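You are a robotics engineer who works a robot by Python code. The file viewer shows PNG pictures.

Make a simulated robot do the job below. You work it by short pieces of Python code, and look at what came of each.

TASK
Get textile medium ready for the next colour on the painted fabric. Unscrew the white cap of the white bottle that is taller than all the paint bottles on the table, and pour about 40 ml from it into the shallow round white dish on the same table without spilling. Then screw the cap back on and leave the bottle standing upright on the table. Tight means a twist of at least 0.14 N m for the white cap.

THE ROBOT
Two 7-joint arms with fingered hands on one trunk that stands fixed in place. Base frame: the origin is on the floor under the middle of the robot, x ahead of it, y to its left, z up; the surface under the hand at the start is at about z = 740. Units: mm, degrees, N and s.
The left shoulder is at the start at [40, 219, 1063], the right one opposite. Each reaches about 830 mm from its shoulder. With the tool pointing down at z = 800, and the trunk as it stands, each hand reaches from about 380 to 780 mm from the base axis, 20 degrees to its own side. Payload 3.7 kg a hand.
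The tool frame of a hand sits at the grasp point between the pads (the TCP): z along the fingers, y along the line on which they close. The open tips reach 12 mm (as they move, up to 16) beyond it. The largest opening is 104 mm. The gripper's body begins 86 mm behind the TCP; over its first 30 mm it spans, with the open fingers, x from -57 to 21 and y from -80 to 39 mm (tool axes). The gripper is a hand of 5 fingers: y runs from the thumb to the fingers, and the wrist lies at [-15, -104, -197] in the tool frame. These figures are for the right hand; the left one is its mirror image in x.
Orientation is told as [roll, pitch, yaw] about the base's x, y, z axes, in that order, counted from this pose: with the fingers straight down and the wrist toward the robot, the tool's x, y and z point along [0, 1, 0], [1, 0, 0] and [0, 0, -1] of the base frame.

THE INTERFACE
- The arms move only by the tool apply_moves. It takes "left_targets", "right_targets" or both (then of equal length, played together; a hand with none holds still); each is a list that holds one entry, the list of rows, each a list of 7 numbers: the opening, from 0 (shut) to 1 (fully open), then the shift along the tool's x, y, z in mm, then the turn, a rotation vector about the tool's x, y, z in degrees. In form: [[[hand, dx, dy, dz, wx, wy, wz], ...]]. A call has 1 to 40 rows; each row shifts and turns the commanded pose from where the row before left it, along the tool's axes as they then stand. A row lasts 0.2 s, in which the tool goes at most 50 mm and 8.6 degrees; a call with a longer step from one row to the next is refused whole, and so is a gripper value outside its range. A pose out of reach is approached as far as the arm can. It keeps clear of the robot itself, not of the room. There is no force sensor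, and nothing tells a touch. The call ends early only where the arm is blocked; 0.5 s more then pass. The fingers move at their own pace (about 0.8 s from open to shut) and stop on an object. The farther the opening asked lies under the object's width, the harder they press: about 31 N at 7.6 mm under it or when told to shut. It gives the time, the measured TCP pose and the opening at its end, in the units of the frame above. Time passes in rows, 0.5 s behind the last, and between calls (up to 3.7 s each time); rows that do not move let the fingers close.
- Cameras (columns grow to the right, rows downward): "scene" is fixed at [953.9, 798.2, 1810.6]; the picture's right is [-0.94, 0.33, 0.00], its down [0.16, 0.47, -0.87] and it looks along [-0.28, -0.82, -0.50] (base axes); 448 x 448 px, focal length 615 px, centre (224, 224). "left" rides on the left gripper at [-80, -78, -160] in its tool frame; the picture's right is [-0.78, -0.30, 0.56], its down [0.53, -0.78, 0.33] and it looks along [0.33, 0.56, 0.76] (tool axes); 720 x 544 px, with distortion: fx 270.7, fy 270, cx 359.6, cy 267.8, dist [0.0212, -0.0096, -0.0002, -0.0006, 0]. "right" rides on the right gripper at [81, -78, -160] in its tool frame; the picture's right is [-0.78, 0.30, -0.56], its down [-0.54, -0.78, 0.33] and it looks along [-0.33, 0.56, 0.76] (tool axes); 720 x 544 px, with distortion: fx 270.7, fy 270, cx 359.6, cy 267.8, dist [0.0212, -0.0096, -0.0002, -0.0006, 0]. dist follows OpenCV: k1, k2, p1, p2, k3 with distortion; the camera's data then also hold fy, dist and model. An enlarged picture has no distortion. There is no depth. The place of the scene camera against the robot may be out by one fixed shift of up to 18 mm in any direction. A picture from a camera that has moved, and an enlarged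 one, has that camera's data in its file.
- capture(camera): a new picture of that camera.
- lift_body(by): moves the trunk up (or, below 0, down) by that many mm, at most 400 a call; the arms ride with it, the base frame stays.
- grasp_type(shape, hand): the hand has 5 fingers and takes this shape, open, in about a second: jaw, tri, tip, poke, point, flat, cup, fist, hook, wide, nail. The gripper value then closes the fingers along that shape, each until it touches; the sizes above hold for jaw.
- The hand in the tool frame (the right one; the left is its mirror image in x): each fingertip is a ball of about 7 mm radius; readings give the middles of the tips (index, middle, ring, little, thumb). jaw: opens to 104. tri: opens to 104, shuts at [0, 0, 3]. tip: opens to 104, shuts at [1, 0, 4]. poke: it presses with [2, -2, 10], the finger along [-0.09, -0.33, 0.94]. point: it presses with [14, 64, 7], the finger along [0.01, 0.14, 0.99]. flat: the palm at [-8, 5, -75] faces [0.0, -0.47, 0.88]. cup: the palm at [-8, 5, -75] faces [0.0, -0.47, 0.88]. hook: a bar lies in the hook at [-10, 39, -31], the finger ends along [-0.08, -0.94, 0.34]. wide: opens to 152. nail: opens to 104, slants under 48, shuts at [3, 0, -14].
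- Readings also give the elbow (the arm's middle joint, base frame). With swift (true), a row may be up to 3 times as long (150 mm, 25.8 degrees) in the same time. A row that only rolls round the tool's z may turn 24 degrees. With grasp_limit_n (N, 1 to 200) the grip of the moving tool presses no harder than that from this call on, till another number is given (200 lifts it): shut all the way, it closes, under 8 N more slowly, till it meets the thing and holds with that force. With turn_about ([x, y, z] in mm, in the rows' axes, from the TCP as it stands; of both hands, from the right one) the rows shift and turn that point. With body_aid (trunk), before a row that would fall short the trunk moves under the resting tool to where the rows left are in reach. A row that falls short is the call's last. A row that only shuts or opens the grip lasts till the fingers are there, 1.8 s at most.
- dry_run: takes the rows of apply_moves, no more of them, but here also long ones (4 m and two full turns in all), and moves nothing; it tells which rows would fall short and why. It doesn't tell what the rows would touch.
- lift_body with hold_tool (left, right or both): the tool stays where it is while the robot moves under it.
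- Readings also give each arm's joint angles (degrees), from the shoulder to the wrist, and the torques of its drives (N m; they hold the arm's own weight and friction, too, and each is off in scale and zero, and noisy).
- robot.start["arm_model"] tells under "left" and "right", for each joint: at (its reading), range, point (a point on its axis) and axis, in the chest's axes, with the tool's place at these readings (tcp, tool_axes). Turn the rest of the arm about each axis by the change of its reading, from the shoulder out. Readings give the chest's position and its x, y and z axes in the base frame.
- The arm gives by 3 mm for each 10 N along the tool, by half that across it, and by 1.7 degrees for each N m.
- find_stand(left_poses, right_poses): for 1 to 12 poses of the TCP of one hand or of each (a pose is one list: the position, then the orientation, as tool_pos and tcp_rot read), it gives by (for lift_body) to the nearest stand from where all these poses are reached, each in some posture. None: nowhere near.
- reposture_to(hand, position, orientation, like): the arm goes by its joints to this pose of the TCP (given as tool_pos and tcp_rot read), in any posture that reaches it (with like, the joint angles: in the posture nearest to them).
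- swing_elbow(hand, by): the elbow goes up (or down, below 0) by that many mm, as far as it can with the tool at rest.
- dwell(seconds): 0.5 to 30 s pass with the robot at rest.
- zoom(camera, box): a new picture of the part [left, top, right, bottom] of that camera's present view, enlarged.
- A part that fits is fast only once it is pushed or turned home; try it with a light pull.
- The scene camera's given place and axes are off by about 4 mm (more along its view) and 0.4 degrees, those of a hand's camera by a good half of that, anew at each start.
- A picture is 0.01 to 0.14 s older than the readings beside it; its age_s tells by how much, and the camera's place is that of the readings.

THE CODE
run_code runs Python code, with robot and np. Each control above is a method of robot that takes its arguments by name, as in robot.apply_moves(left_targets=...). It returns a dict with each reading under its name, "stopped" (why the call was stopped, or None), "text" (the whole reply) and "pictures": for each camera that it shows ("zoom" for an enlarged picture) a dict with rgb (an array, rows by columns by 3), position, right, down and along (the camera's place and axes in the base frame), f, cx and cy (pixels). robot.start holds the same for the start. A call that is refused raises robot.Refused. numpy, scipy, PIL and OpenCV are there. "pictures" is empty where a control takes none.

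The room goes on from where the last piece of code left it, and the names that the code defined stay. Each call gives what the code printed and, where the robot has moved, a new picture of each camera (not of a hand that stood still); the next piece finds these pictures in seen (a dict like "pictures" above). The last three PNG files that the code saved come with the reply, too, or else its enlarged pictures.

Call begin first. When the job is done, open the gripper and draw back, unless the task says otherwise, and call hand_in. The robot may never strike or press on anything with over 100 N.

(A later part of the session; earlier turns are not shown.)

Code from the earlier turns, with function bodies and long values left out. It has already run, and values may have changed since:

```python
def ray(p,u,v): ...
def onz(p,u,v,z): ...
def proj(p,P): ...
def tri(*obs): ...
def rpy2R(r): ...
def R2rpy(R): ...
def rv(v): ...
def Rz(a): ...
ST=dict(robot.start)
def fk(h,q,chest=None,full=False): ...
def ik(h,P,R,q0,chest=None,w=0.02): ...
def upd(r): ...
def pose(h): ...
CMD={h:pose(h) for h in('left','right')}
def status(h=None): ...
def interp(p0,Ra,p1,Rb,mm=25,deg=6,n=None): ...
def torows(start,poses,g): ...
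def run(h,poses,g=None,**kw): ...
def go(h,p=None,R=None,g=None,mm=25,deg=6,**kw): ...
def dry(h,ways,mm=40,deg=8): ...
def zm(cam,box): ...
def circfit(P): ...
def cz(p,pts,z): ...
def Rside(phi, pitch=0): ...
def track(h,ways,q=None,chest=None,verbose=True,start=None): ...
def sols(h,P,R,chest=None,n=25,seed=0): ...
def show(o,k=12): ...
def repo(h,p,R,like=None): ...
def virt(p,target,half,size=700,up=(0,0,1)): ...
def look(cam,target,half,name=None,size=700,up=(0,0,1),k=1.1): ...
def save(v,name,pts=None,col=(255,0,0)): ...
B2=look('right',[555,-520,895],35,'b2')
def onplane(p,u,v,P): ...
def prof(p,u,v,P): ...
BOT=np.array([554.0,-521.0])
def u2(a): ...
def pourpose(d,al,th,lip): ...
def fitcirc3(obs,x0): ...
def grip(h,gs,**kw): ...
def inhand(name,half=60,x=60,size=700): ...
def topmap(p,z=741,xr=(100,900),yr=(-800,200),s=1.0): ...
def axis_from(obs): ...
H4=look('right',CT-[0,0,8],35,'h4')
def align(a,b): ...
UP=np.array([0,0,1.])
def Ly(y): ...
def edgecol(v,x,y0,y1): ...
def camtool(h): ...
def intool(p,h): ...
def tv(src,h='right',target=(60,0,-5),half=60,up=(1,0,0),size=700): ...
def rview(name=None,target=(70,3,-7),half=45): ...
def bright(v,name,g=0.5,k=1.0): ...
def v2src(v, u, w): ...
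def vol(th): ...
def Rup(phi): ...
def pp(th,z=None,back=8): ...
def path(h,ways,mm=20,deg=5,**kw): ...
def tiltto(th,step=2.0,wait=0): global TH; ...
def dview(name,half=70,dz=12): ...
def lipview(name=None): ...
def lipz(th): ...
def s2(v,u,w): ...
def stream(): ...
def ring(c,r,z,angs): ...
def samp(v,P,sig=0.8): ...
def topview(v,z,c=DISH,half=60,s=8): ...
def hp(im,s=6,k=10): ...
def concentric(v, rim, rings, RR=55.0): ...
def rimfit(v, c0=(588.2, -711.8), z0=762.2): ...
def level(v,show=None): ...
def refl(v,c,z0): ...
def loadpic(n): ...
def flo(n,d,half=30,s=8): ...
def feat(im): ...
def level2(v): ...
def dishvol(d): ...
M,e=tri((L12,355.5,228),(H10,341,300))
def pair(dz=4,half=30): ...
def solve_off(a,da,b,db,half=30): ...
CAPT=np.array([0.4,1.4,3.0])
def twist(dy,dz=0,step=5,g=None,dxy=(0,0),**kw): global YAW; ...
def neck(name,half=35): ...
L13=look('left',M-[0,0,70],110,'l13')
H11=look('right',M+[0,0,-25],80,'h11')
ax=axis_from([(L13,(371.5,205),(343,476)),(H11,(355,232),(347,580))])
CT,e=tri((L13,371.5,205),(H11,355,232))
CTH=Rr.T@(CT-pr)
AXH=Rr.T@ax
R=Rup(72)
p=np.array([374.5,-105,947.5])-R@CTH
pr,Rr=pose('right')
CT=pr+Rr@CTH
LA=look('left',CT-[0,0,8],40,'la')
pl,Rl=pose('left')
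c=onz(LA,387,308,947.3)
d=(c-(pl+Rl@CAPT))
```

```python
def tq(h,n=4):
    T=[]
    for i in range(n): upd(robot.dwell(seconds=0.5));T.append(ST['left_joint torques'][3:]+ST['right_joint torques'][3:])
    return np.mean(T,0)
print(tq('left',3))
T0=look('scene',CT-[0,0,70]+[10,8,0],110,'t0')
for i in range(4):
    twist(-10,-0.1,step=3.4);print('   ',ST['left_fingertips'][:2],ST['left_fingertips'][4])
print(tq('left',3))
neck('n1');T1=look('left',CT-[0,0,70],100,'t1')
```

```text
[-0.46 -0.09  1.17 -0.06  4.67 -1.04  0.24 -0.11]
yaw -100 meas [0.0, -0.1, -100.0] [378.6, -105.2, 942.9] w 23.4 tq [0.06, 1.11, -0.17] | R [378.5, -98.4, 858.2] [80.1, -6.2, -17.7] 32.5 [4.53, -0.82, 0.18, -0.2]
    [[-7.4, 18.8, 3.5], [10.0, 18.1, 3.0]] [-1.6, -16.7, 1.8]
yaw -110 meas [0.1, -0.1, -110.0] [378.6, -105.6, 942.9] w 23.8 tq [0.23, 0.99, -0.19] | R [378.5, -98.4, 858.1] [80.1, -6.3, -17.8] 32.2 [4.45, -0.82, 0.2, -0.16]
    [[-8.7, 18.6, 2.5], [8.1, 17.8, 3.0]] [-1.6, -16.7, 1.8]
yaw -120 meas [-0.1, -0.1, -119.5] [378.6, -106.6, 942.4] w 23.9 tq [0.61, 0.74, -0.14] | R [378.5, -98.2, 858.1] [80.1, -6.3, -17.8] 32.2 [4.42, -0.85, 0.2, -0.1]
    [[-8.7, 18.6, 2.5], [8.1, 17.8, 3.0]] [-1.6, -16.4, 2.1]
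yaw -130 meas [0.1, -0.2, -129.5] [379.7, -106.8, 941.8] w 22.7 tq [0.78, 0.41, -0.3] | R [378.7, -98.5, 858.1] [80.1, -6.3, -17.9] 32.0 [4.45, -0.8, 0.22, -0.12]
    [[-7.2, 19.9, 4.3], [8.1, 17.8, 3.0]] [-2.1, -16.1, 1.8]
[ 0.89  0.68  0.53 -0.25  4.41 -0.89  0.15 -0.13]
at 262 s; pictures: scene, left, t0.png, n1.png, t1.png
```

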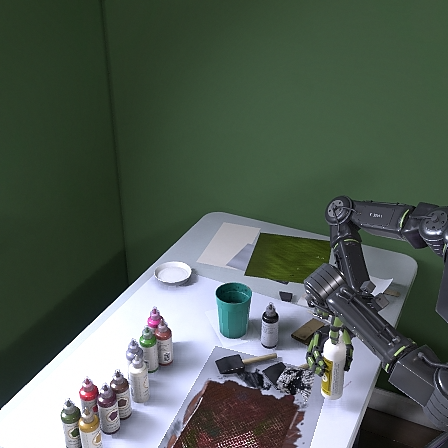

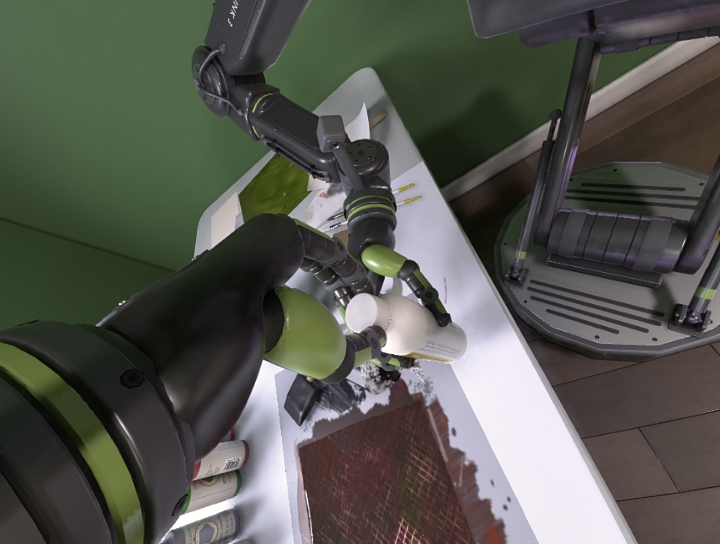

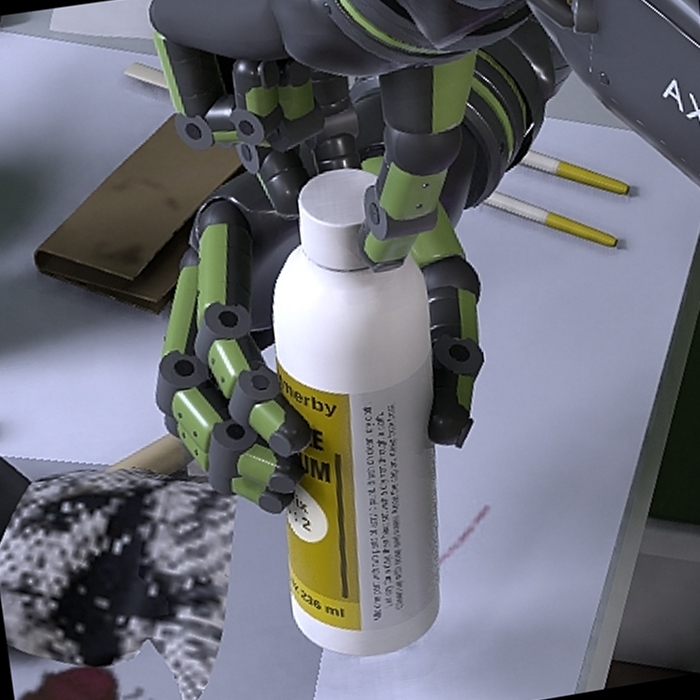

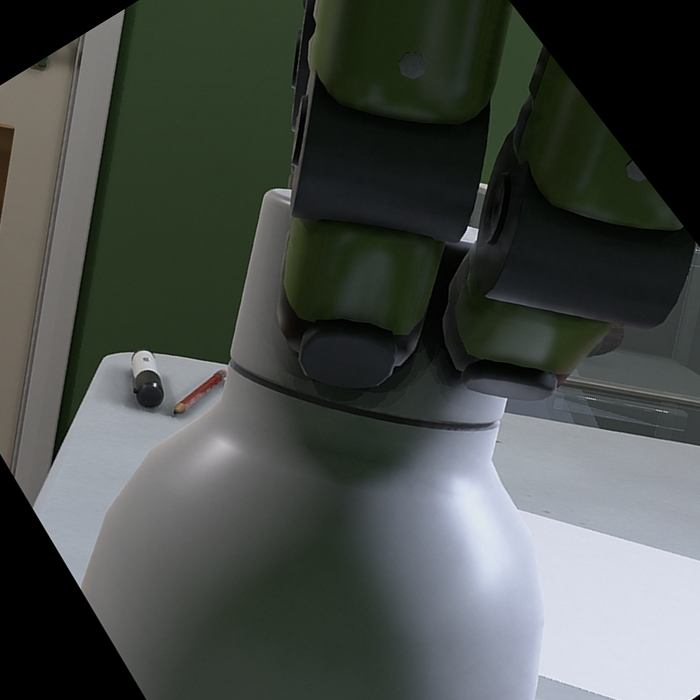

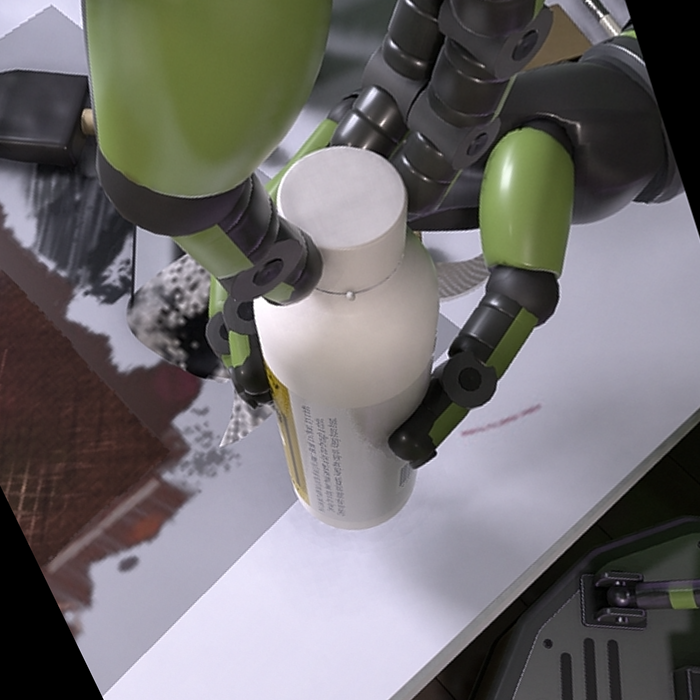

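```python
grip('left',[0.05,0.05],grasp_limit_n=24)
grip('right',[0.3,0.36,0.42,0.5,0.6,0.7,0.7])
status()
L14=look('left',CT-[0,0,70],100,'l14');H12=look('right',CT+[0,0,-45],90,'h12')
```

```text
left w 22.5 [[-9.5, 18.2, 2.4], [9.2, 17.9, 3.4], [24.4, -3.9, -65.1], [37.3, -5.9, -70.1], [-1.5, -16.7, 2.9]] None
right w 73.6 [[6.2, 43.8, 3.7], [-10.3, 42.7, 3.7], [-26.3, 44.4, -1.0], [-42.7, 44.8, -13.0], [0.3, -43.7, 2.8]] None
left pos [ 380.1 -106.6  943.4] rpy [-0.1, -0.1, -129.8] w 22.4 err [-0.71 -1.48  3.28] [-0.01  0.14  0.2 ] 
   q [90.9, 6.4, -77.6, 80.2, 119.1, -80.9, -55.2] elb [356.3, 235.3, 1079.6] 
   tq [15.4, 0.36, 7.96, 1.23, 0.96, 0.6, -0.01]
right pos [378.2 -98.2 858.2] rpy [80.4, -6.5, -17.6] w 73.6 err [ 0.5  -1.17  0.03] [ 0.06 -0.37 -0.11] 
   q [49.1, 69.4, -99.0, 135.0, 117.1, 43.2, 14.9] elb [138.4, -508.6, 982.0] 
   tq [6.95, 4.61, 4.05, 4.05, -0.81, 0.48, -0.06]
t 265.2 stopped None chest [1.0, -2.3, 1067.7]
at 265 s; pictures: scene, right, l14.png, h12.png
```

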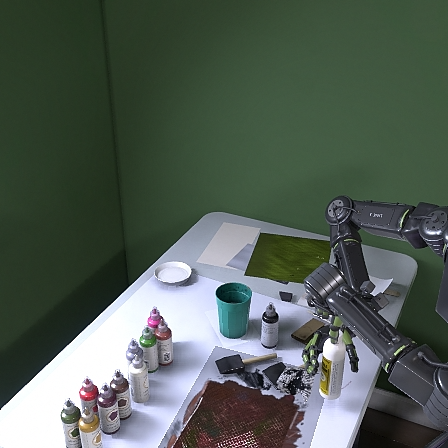

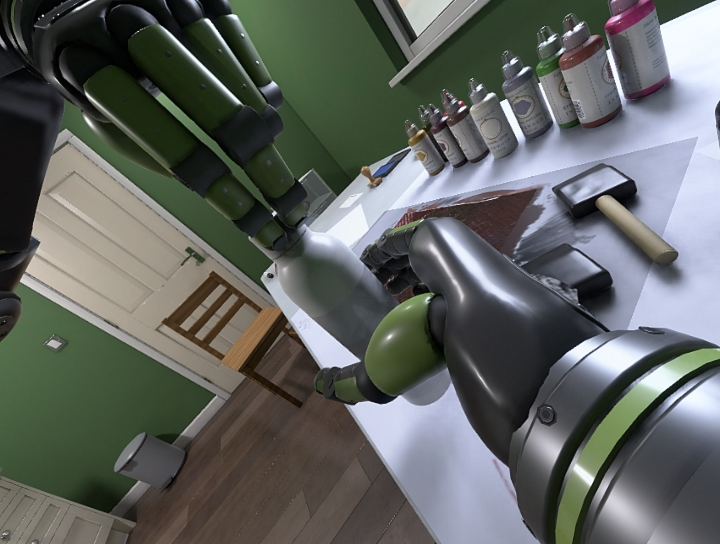

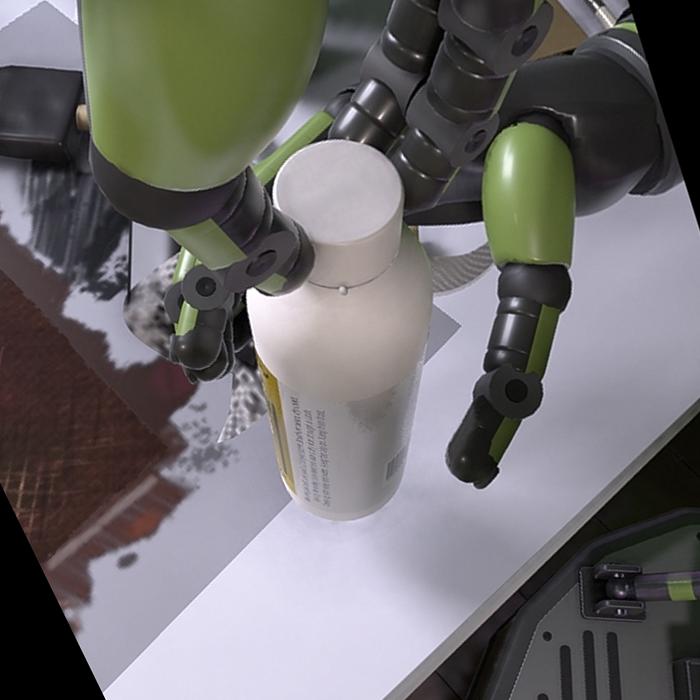

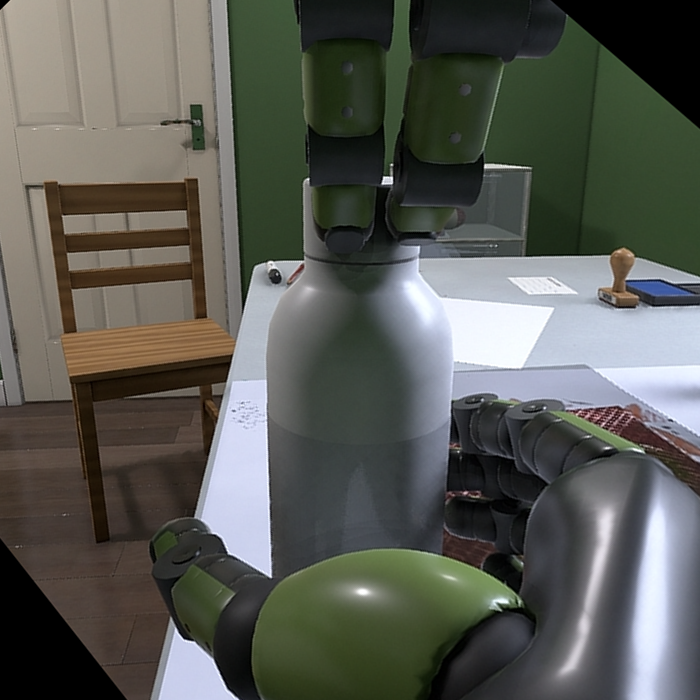

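```python
ax=axis_from([(L14,(338,192),(343,475)),(H12,(361,260),(357.5,540))]);CT,e=tri((L14,338,192),(H12,361.5,180));print(CT,e,ax)
gc=CT-ax*87;print(gc)
R=align(UP,ax)@Rside(72);p=gc+R@np.array([0,-1.5,1.0]);print(p)
go('right',p,R,mm=4,deg=2.5);status('right')
L14=look('left',CT-[0,0,70],100,'l14');H12=look('right',CT+[0,0,-45],90,'h12')
```

```text
[ 377.24 -108.21  945.65] [1.5, 1.5] [-0.   -0.01  1.  ]
[ 377.32 -107.33  858.65]
[ 376.2  -105.91  858.67]
right pos [ 377.2 -105.9  859.1] rpy [90.6, -0.1, -18.1] w 73.6 err [1.   0.01 0.43] [-0.04 -0.23 -0.1 ] 
   q [44.7, 69.2, -97.6, 131.2, 104.7, 44.7, 35.2] elb [130.2, -508.4, 974.2] 
   tq [6.3, 5.84, 3.89, 4.12, -0.85, 0.71, -0.02]
t 266.8 stopped None chest [1.0, -2.3, 1067.7]
at 267 s; pictures: scene, right, l14.png, h12.png
```

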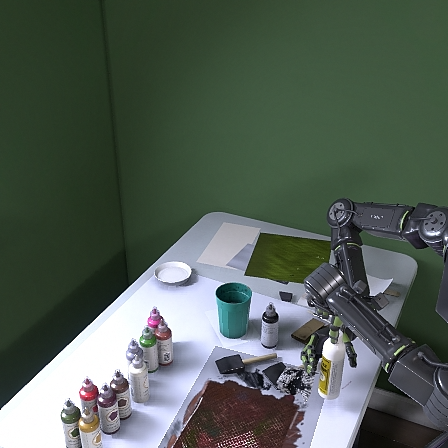

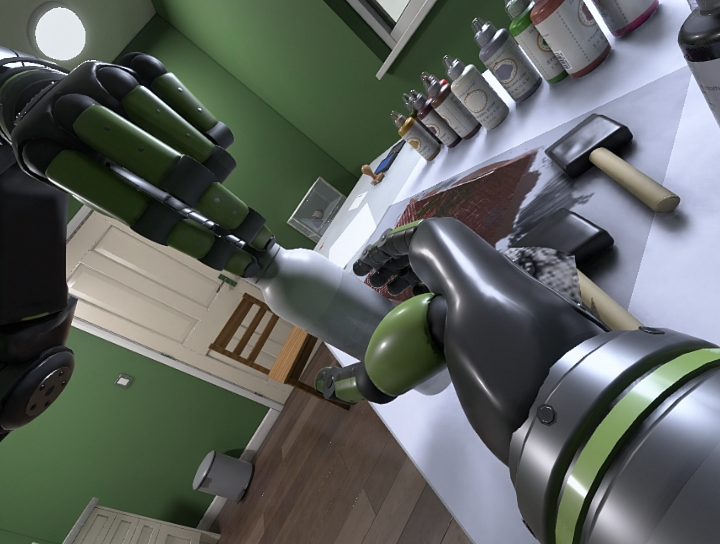

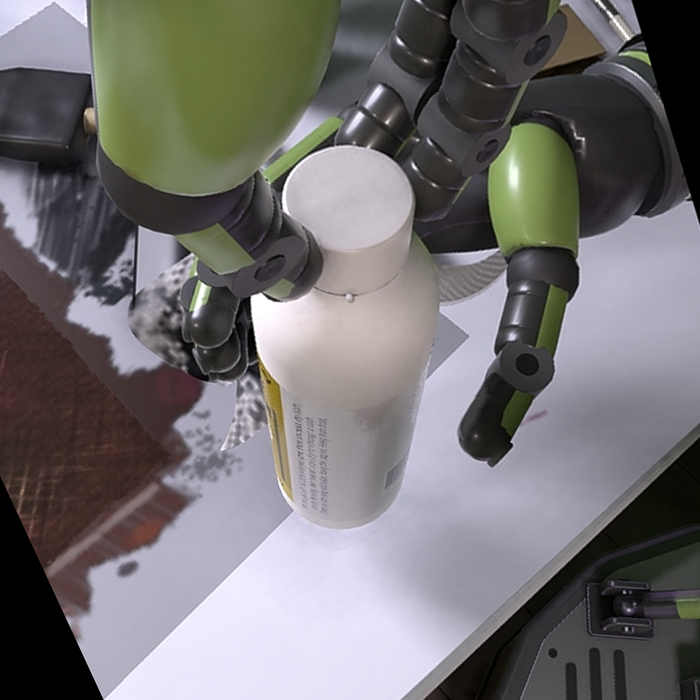

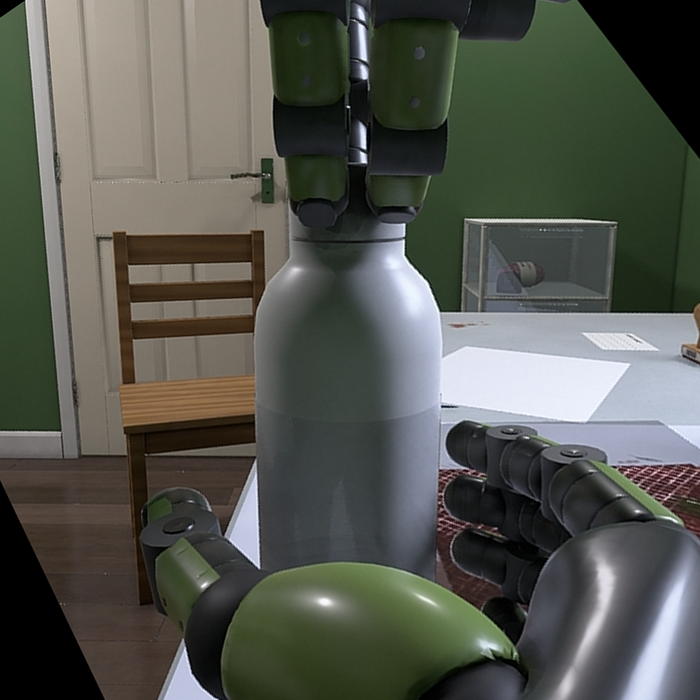

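```python
grip('right',[0.6,0.52,0.46,0.4,0.3,0.15,0.05,0.05],grasp_limit_n=24)
grip('left',[0.25,0.35,0.45,0.45])
twist(80,0,step=8)
pr,Rr=pose('right')
LA=look('left',CT-[0,0,8],40,'la');RA=look('right',CT-[0,0,12],45,'ra');status()
```

```text
right w 39.4 [[5.8, 29.4, 3.9], [-11.8, 30.0, 3.8], [-27.8, 29.4, 0.0], [-42.1, 26.2, -11.8], [1.2, -27.1, 2.6]] None
left w 47.6 [[-9.6, 30.5, 4.8], [8.7, 30.6, 3.6], [24.7, -7.5, -55.8], [37.5, -7.9, -62.3], [0.3, -32.0, 2.6]] None
yaw -50 meas [-0.2, -0.2, -49.9] [379.4, -107.3, 942.7] w 47.6 tq [-0.34, 0.43, -0.05] | R [377.5, -107.3, 858.4] [90.3, -0.1, -18.1] 38.3 [4.77, -0.86, 0.85, -0.04]
left pos [ 379.4 -107.3  942.7] rpy [-0.2, -0.2, -49.9] w 47.6 err [ 0.39 -1.67  2.58] [-0.28  0.02  0.1 ] 
   q [108.2, 13.9, -94.0, 112.4, 76.0, -60.3, 57.0] elb [339.1, 278.0, 1168.5] 
   tq [13.25, 1.72, 7.01, -0.23, -0.34, 0.43, -0.05]
right pos [ 377.5 -107.3  858.4] rpy [90.3, -0.1, -18.1] w 38.3 err [ 1.3  -1.39 -0.27] [-0.33 -0.14 -0.1 ] 
   q [44.6, 69.1, -97.6, 131.0, 104.8, 44.7, 35.2] elb [130.9, -506.2, 971.6] 
   tq [8.17, 4.72, 4.41, 4.77, -0.86, 0.85, -0.04]
t 274.7 stopped None chest [0.5, -2.4, 1068.1]
at 275 s; pictures: scene, right, left, la.png, ra.png
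```

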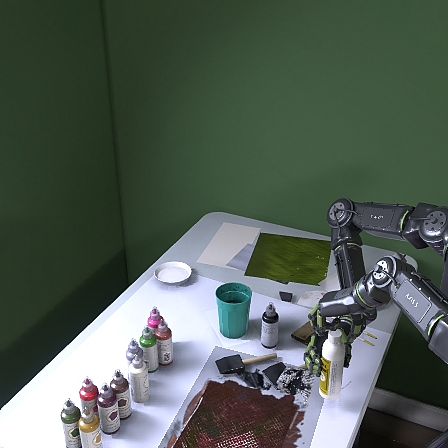

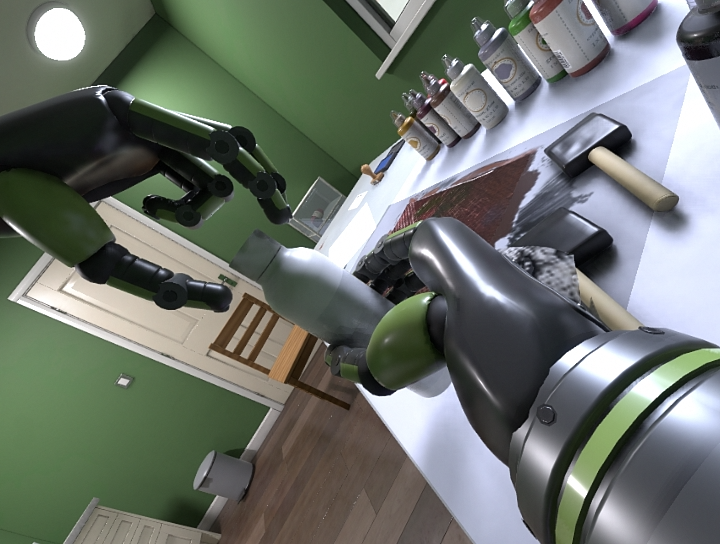

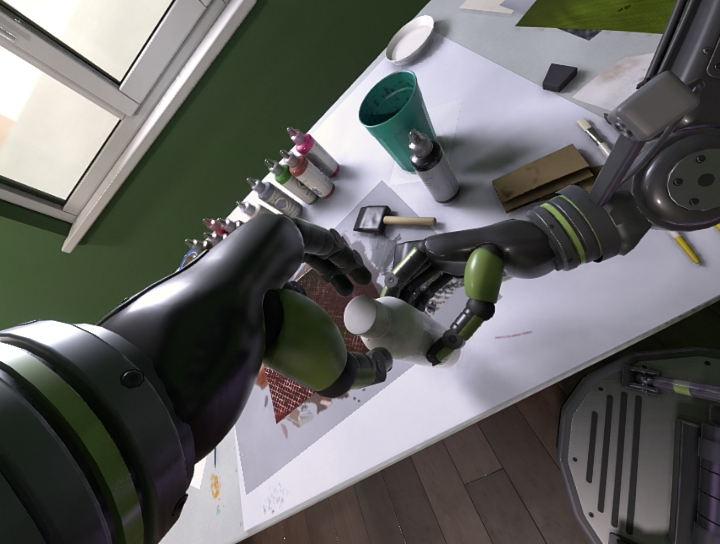

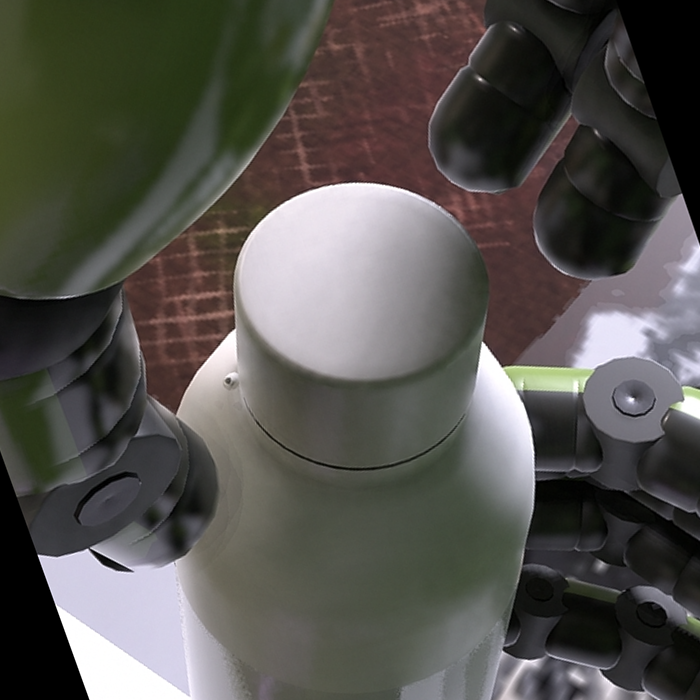

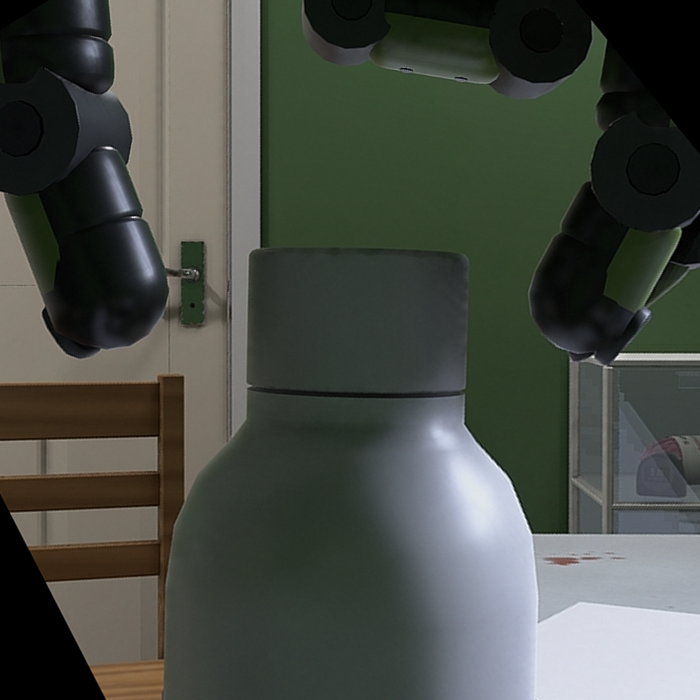

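```python
go('left',CMD['left'][0]+[-0.5,-0.3,-2.0])
grip('left',[0.35,0.28,0.2,0.1,0.05,0.05],grasp_limit_n=20)
print('base',tq('left',4))
T0=look('scene',CT-[0,0,70]+[10,8,0],110,'t0');neck('n0')
for i in range(6):
    twist(-5,0,step=2.5);print('    ',tq('left',2),ST['left_fingertips'][:2],ST['left_fingertips'][4])
T1=look('scene',CT-[0,0,70]+[10,8,0],110,'t1')
```

```text
left w 23.9 [[-7.6, 18.1, 2.8], [8.8, 19.1, 3.1], [25.2, -6.3, -64.3], [37.6, -5.5, -69.1], [0.2, -17.8, 2.6]] None
base [-0.81 -0.49  0.53 -0.03  4.98 -0.97  0.81  0.01]
yaw -55 meas [-0.1, -0.2, -54.6] [377.5, -107.1, 939.2] w 23.7 tq [-0.43, 0.5, 0.01] | R [377.5, -107.1, 858.6] [90.3, -0.2, -18.1] 38.5 [4.91, -1.03, 0.96, 0.07]
     [-0.65 -0.42  0.67 -0.04  4.93 -0.96  0.74  0.01] [[-7.6, 18.1, 2.8], [8.3, 18.6, 3.0]] [-1.2, -17.0, 2.2]
yaw -60 meas [0.2, 0.3, -59.9] [377.3, -107.9, 941.6] w 23.0 tq [-0.24, 0.9, -0.11] | R [377.8, -107.3, 858.6] [90.3, -0.2, -18.2] 38.5 [4.66, -0.98, 0.73, 0.0]
     [-0.38 -0.21  0.78 -0.06  4.86 -0.97  0.8  -0.01] [[-8.0, 19.4, 3.3], [8.3, 18.6, 3.0]] [-2.0, -16.8, 2.0]
yaw -65 meas [-0.2, 0.0, -64.4] [379.2, -106.8, 940.5] w 23.0 tq [-0.37, 0.8, -0.15] | R [377.9, -107.4, 858.4] [90.4, -0.1, -18.4] 38.2 [5.27, -1.01, 0.75, -0.03]
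     [-0.06 -0.2   0.81 -0.17  4.96 -1.02  0.75  0.01] [[-8.0, 19.4, 3.3], [9.8, 17.6, 3.1]] [-1.5, -16.6, 2.3]
yaw -70 meas [0.1, -0.1, -69.2] [379.5, -107.7, 940.6] w 22.4 tq [-0.13, 0.84, -0.24] | R [378.0, -107.4, 858.5] [90.4, 0.0, -18.5] 38.2 [5.07, -1.25, 0.61, 0.04]
     [-0.2  -0.18  0.89 -0.2   4.99 -1.16  0.63  0.  ] [[-9.3, 18.5, 4.0], [8.9, 17.8, 3.6]] [-0.7, -15.6, 1.5]
yaw -75 meas [-0.2, -0.2, -74.1] [379.2, -107.6, 940.7] w 22.6 tq [-0.08, 0.82, -0.26] | R [378.0, -107.5, 858.4] [90.4, -0.1, -18.7] 37.9 [5.07, -0.99, 0.71, -0.04]
     [ 0.44  0.01  0.86 -0.28  4.8  -1.05  0.6   0.03] [[-9.3, 18.5, 4.0], [8.9, 17.8, 3.6]] [-0.7, -15.6, 1.5]
yaw -80 meas [-0.1, -0.2, -78.9] [378.5, -107.0, 941.0] w 22.4 tq [0.27, 0.73, -0.4] | R [377.9, -107.4, 858.4] [90.2, -0.1, -18.8] 37.6 [4.85, -0.94, 0.79, 0.04]
     [ 0.58  0.18  0.76 -0.32  4.75 -0.96  0.64  0.07] [[-9.3, 18.5, 4.0], [8.5, 18.6, 3.2]] [-1.7, -16.8, 2.7]
at 290 s; pictures: scene, left, t0.png, n0.png, t1.png
```

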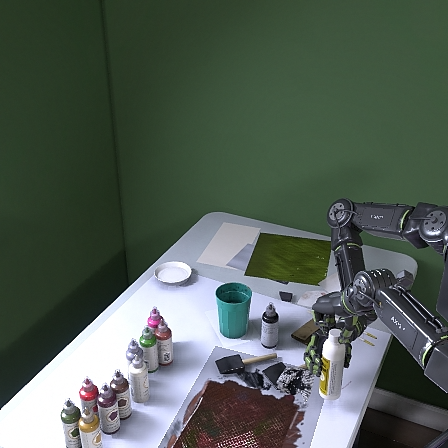

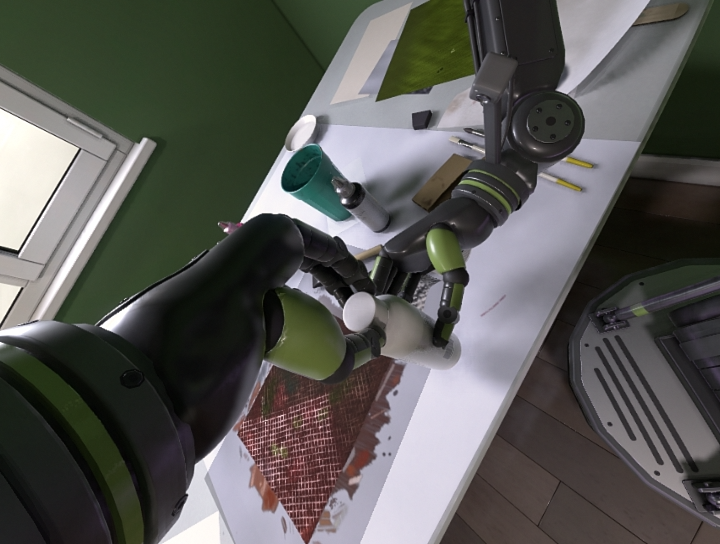

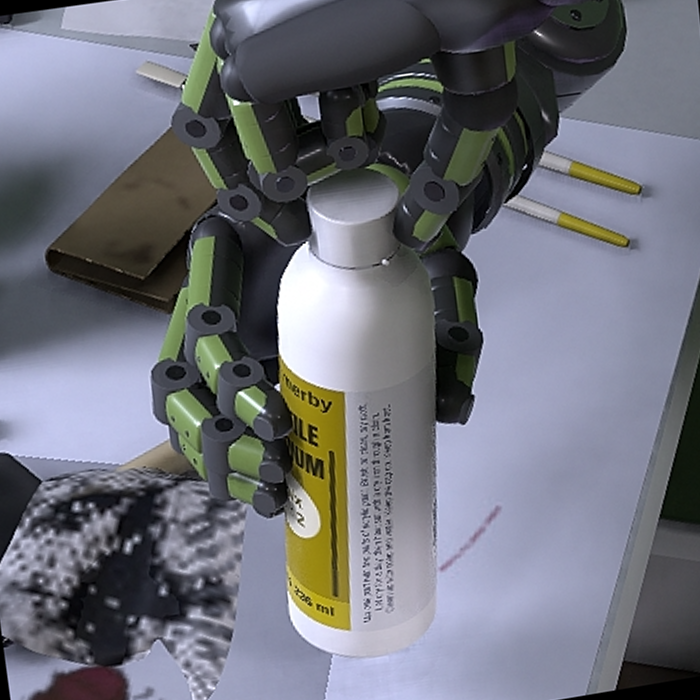

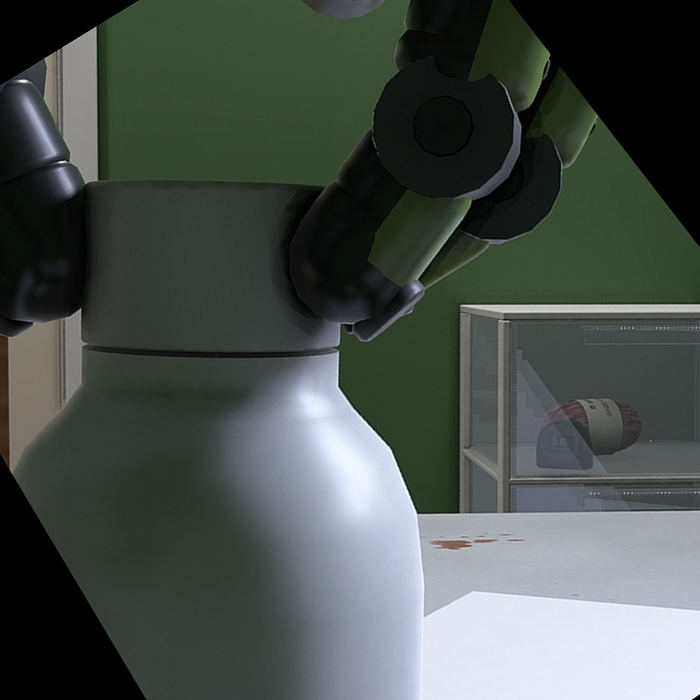

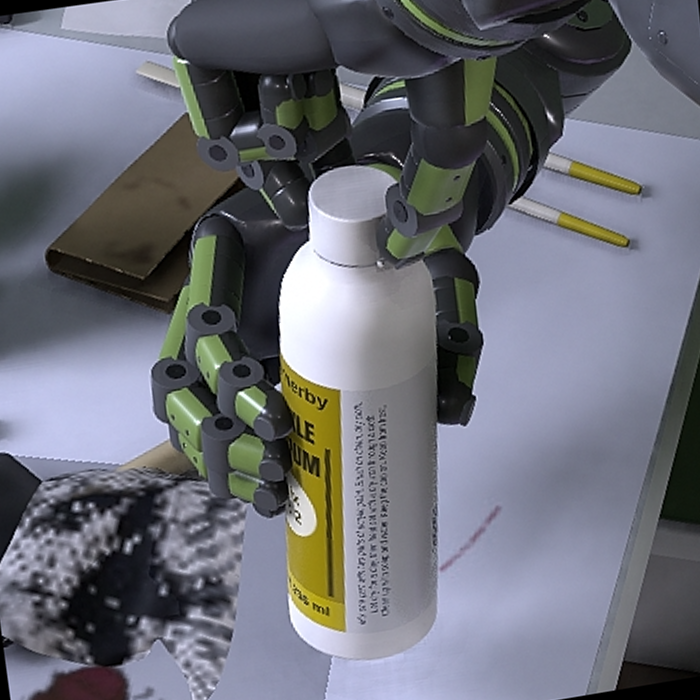

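```python
grip('left',[0.25,0.35,0.45,0.5,0.5]);print(tq('left',2));status()
path('left',[(CMD['left'][0]+[0,0,30],CMD['left'][1]),([385,-55,1000],Ly(-90))],mm=15,deg=7);YAW=-90
L15=look('left',CT-[0,0,70],110,'l15');H13=look('right',CT+[0,0,-35],80,'h13');H14=look('right',CT+[0,0,-14],28,'h14')
```

```text
left w 50.2 [[-8.6, 33.4, 3.9], [8.7, 33.0, 4.7], [24.4, -7.4, -55.4], [36.1, -7.8, -62.0], [-0.4, -34.5, 3.2]] None
[-0.06  0.06  0.89 -0.01  4.69 -0.95  0.88  0.01]
left pos [ 378.2 -107.5  940.9] rpy [-0.1, 0.0, -79.6] w 50.2 err [-0.88 -2.06  2.78] [-0.02  0.1   0.4 ] 
   q [100.9, 16.9, -89.5, 104.8, 94.8, -54.2, 10.4] elb [344.4, 290.5, 1131.3] 
   tq [13.77, 1.05, 7.8, 0.0, 0.05, 0.85, 0.0]
right pos [ 377.6 -107.1  858.6] rpy [90.4, -0.1, -18.1] w 37.8 err [ 1.4  -1.19 -0.07] [-0.23 -0.17 -0.1 ] 
   q [44.5, 69.0, -97.6, 130.8, 104.4, 44.9, 35.4] elb [133.7, -507.4, 975.2] 
   tq [7.75, 4.95, 4.72, 4.86, -0.95, 0.89, -0.01]
t 293.6 stopped None chest [1.0, -1.3, 1070.5]
at 295 s; pictures: scene, left, l15.png, h13.png, h14.png
```

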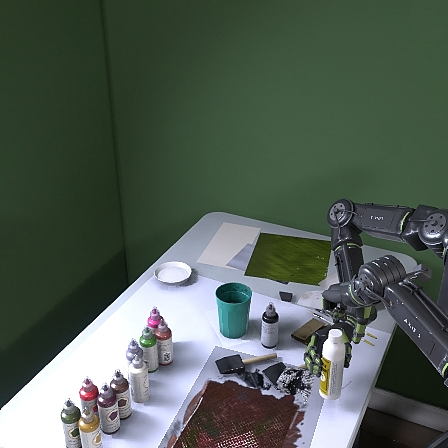

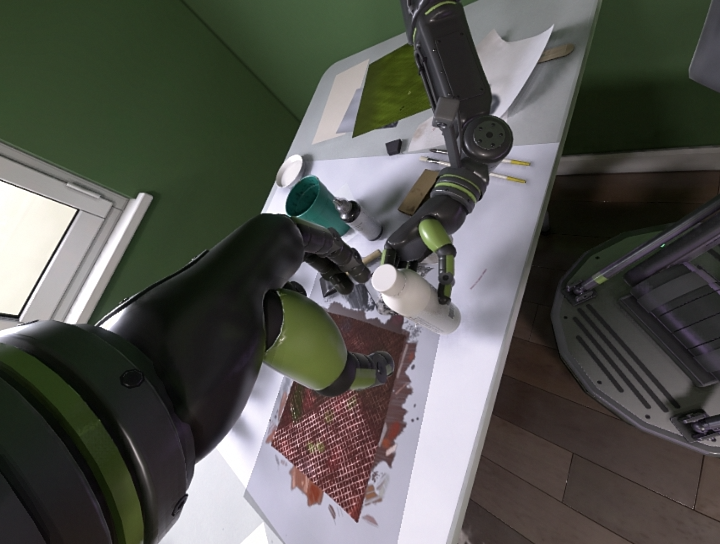

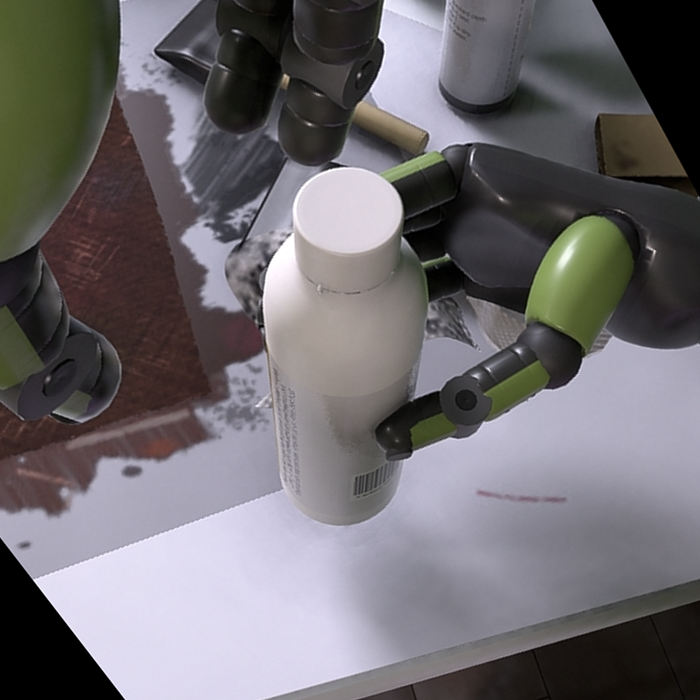

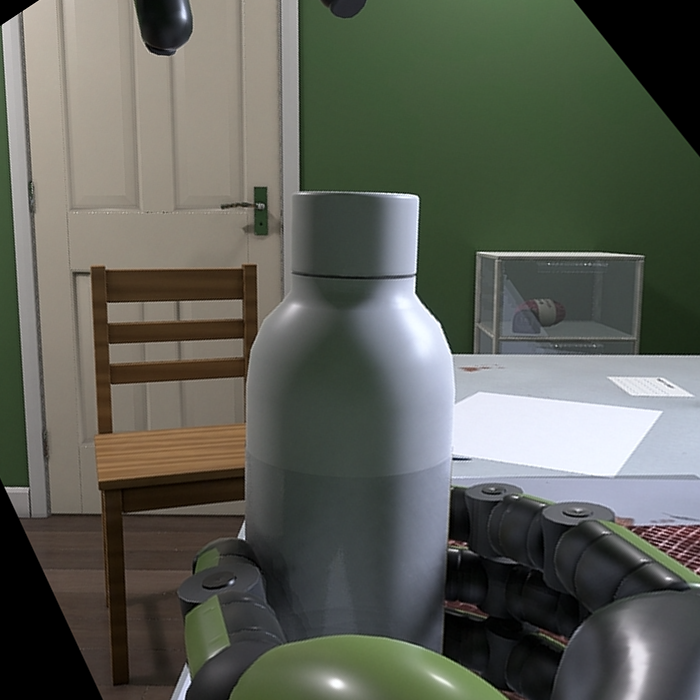

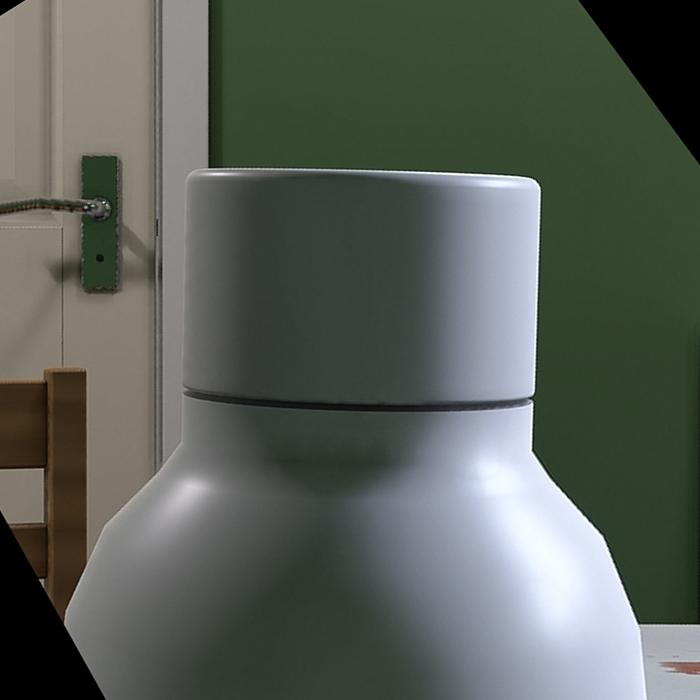

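```python
def gapw(v,x,y0,y1,ppm):
    g=v['rgb'][y0:y1,x-10:x+10].astype(float).mean((1,2));i=np.argmin(g);b=(g[i-12]+g[i+12])/2
    return round(float(((b-g[i-10:i+11])/(b-g[i])).clip(0).sum()/ppm),2)
print('gap start',gapw(B2,420,290,360,10),gapw(H4,420,430,495,10),'now',gapw(H14,455,375,440,12.5))
ax=axis_from([(L15,(348.5,211),(339,478)),(H13,(356.5,194),(345,580))]);CT,e=tri((L15,348.5,211),(H13,356.5,194))
pr,Rr=pose('right');CTH=Rr.T@(CT-pr);AXH=Rr.T@ax;print(CT,e,CTH,AXH)
path('left',[([400,20,1040],Ly(-75)),([420,110,1060],Ly(-60))],mm=25,deg=6,g=1.0)
Rf=Rup(40);Pf=np.r_[BOT,917.1]-Rf@CTH;print(Pf)
ways=[([410,-120,920],Rup(72)),([450,-190,985],Rup(65)),([490,-380,997],Rup(48)),(np.r_[Pf[:2]+[0,-8],995],Rf),(Pf+[0,-4,60],Rf),(Pf+[0,0,12],Rf)]
r=dry('right',ways)
if r['text'].startswith('every'):
    path('right',ways,mm=20,deg=4);status('right')
B7=look('right',np.r_[BOT,850],110,'b7');S10=look('scene',np.r_[BOT,850]+[-20,-10,0],140,'s10')
```

```text
gap start 0.56 0.77 now 0.77
[ 378.49 -109.99  946.12] [0.8, 0.8] [87.63  1.83 -1.99] [ 1.    0.01 -0.03]
[ 552.75 -521.18  829.44]
every row is in reach
right fingertips at the last pose, as now bent (base frame): [[576.0, -541.0, 850.0], [575.0, -541.0, 833.0], [573.0, -545.0, 817.0], [561.0, -550.0, 802.0], [539.0, -498.0, 843.0]]
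right pos [ 553.8 -521.5  843. ] rpy [88.2, -1.0, -49.8] w 38.0 err [ 1.05 -0.32  1.56] [-0.05 -0.31  0.19] 
   q [56.5, 78.5, -95.8, 74.3, 80.9, 38.9, 98.7] elb [107.6, -526.0, 1015.2] 
   tq [9.08, 8.3, 6.72, -0.25, 0.12, 1.37, -0.03]
t 305.4 stopped None chest [2.1, -2.1, 1063.3]
at 306 s; pictures: scene, right, left, b7.png, s10.png
```

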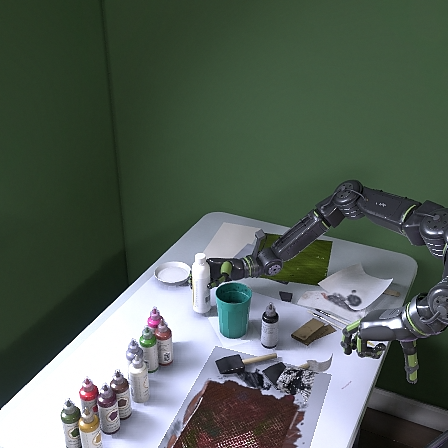

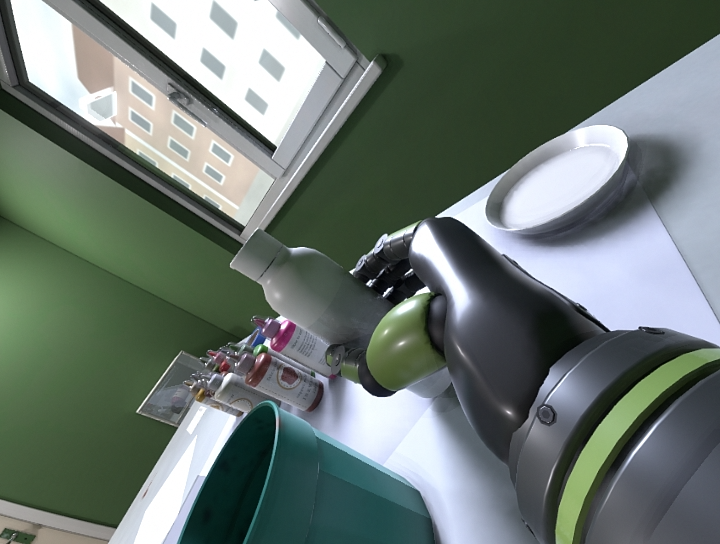

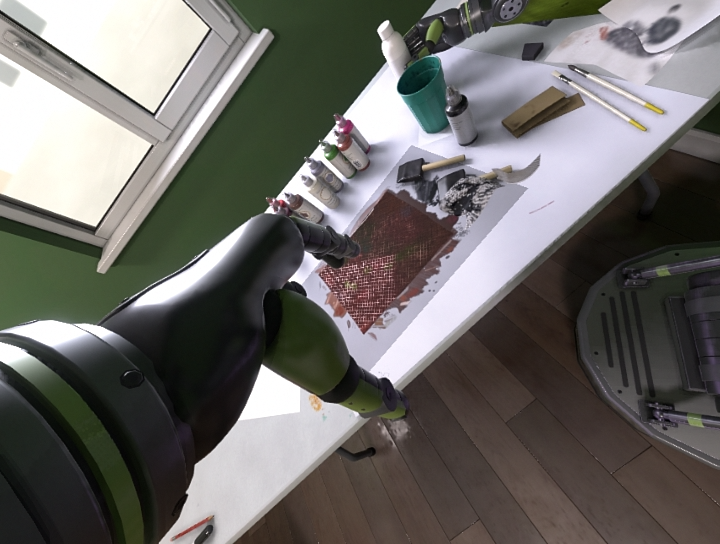

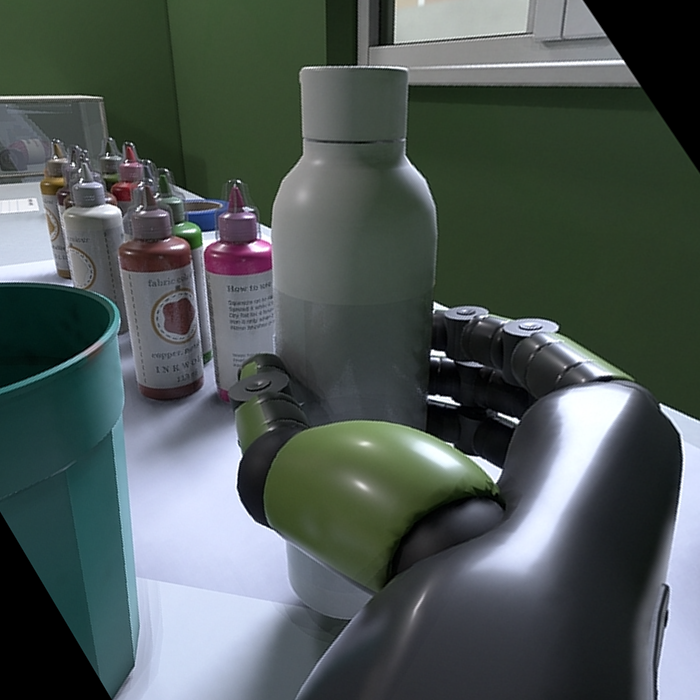

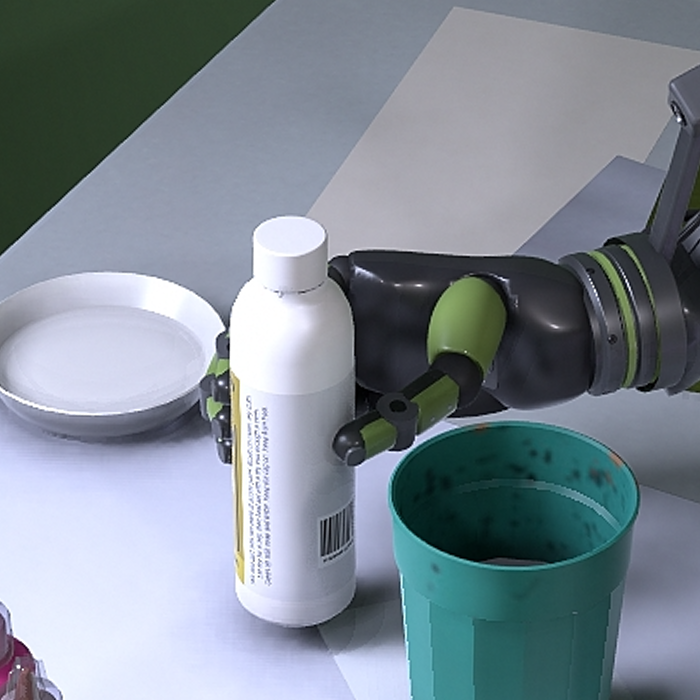

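```python
go('right',Pf+[-0.5,0,2],mm=3);go('right',Pf+[-0.5,0,-2.2],mm=1);status('right')
B8=look('right',np.r_[BOT,850],110,'b8');S11=look('scene',np.r_[BOT,850]+[-20,-10,0],140,'s11')
```

```text
right pos [ 553.5 -522.2  830.6] rpy [88.2, -0.9, -49.8] w 38.1 err [ 1.25 -1.02  3.36] [ 0.02 -0.24  0.19] 
   q [54.9, 76.8, -96.0, 72.0, 80.8, 40.7, 99.3] elb [113.2, -523.3, 1010.7] 
   tq [8.81, 8.61, 5.33, -0.75, 0.03, 1.19, -0.02]
t 311.3 stopped None chest [1.9, -1.9, 1063.4]
at 312 s; pictures: scene, right, b8.png, s11.png
```

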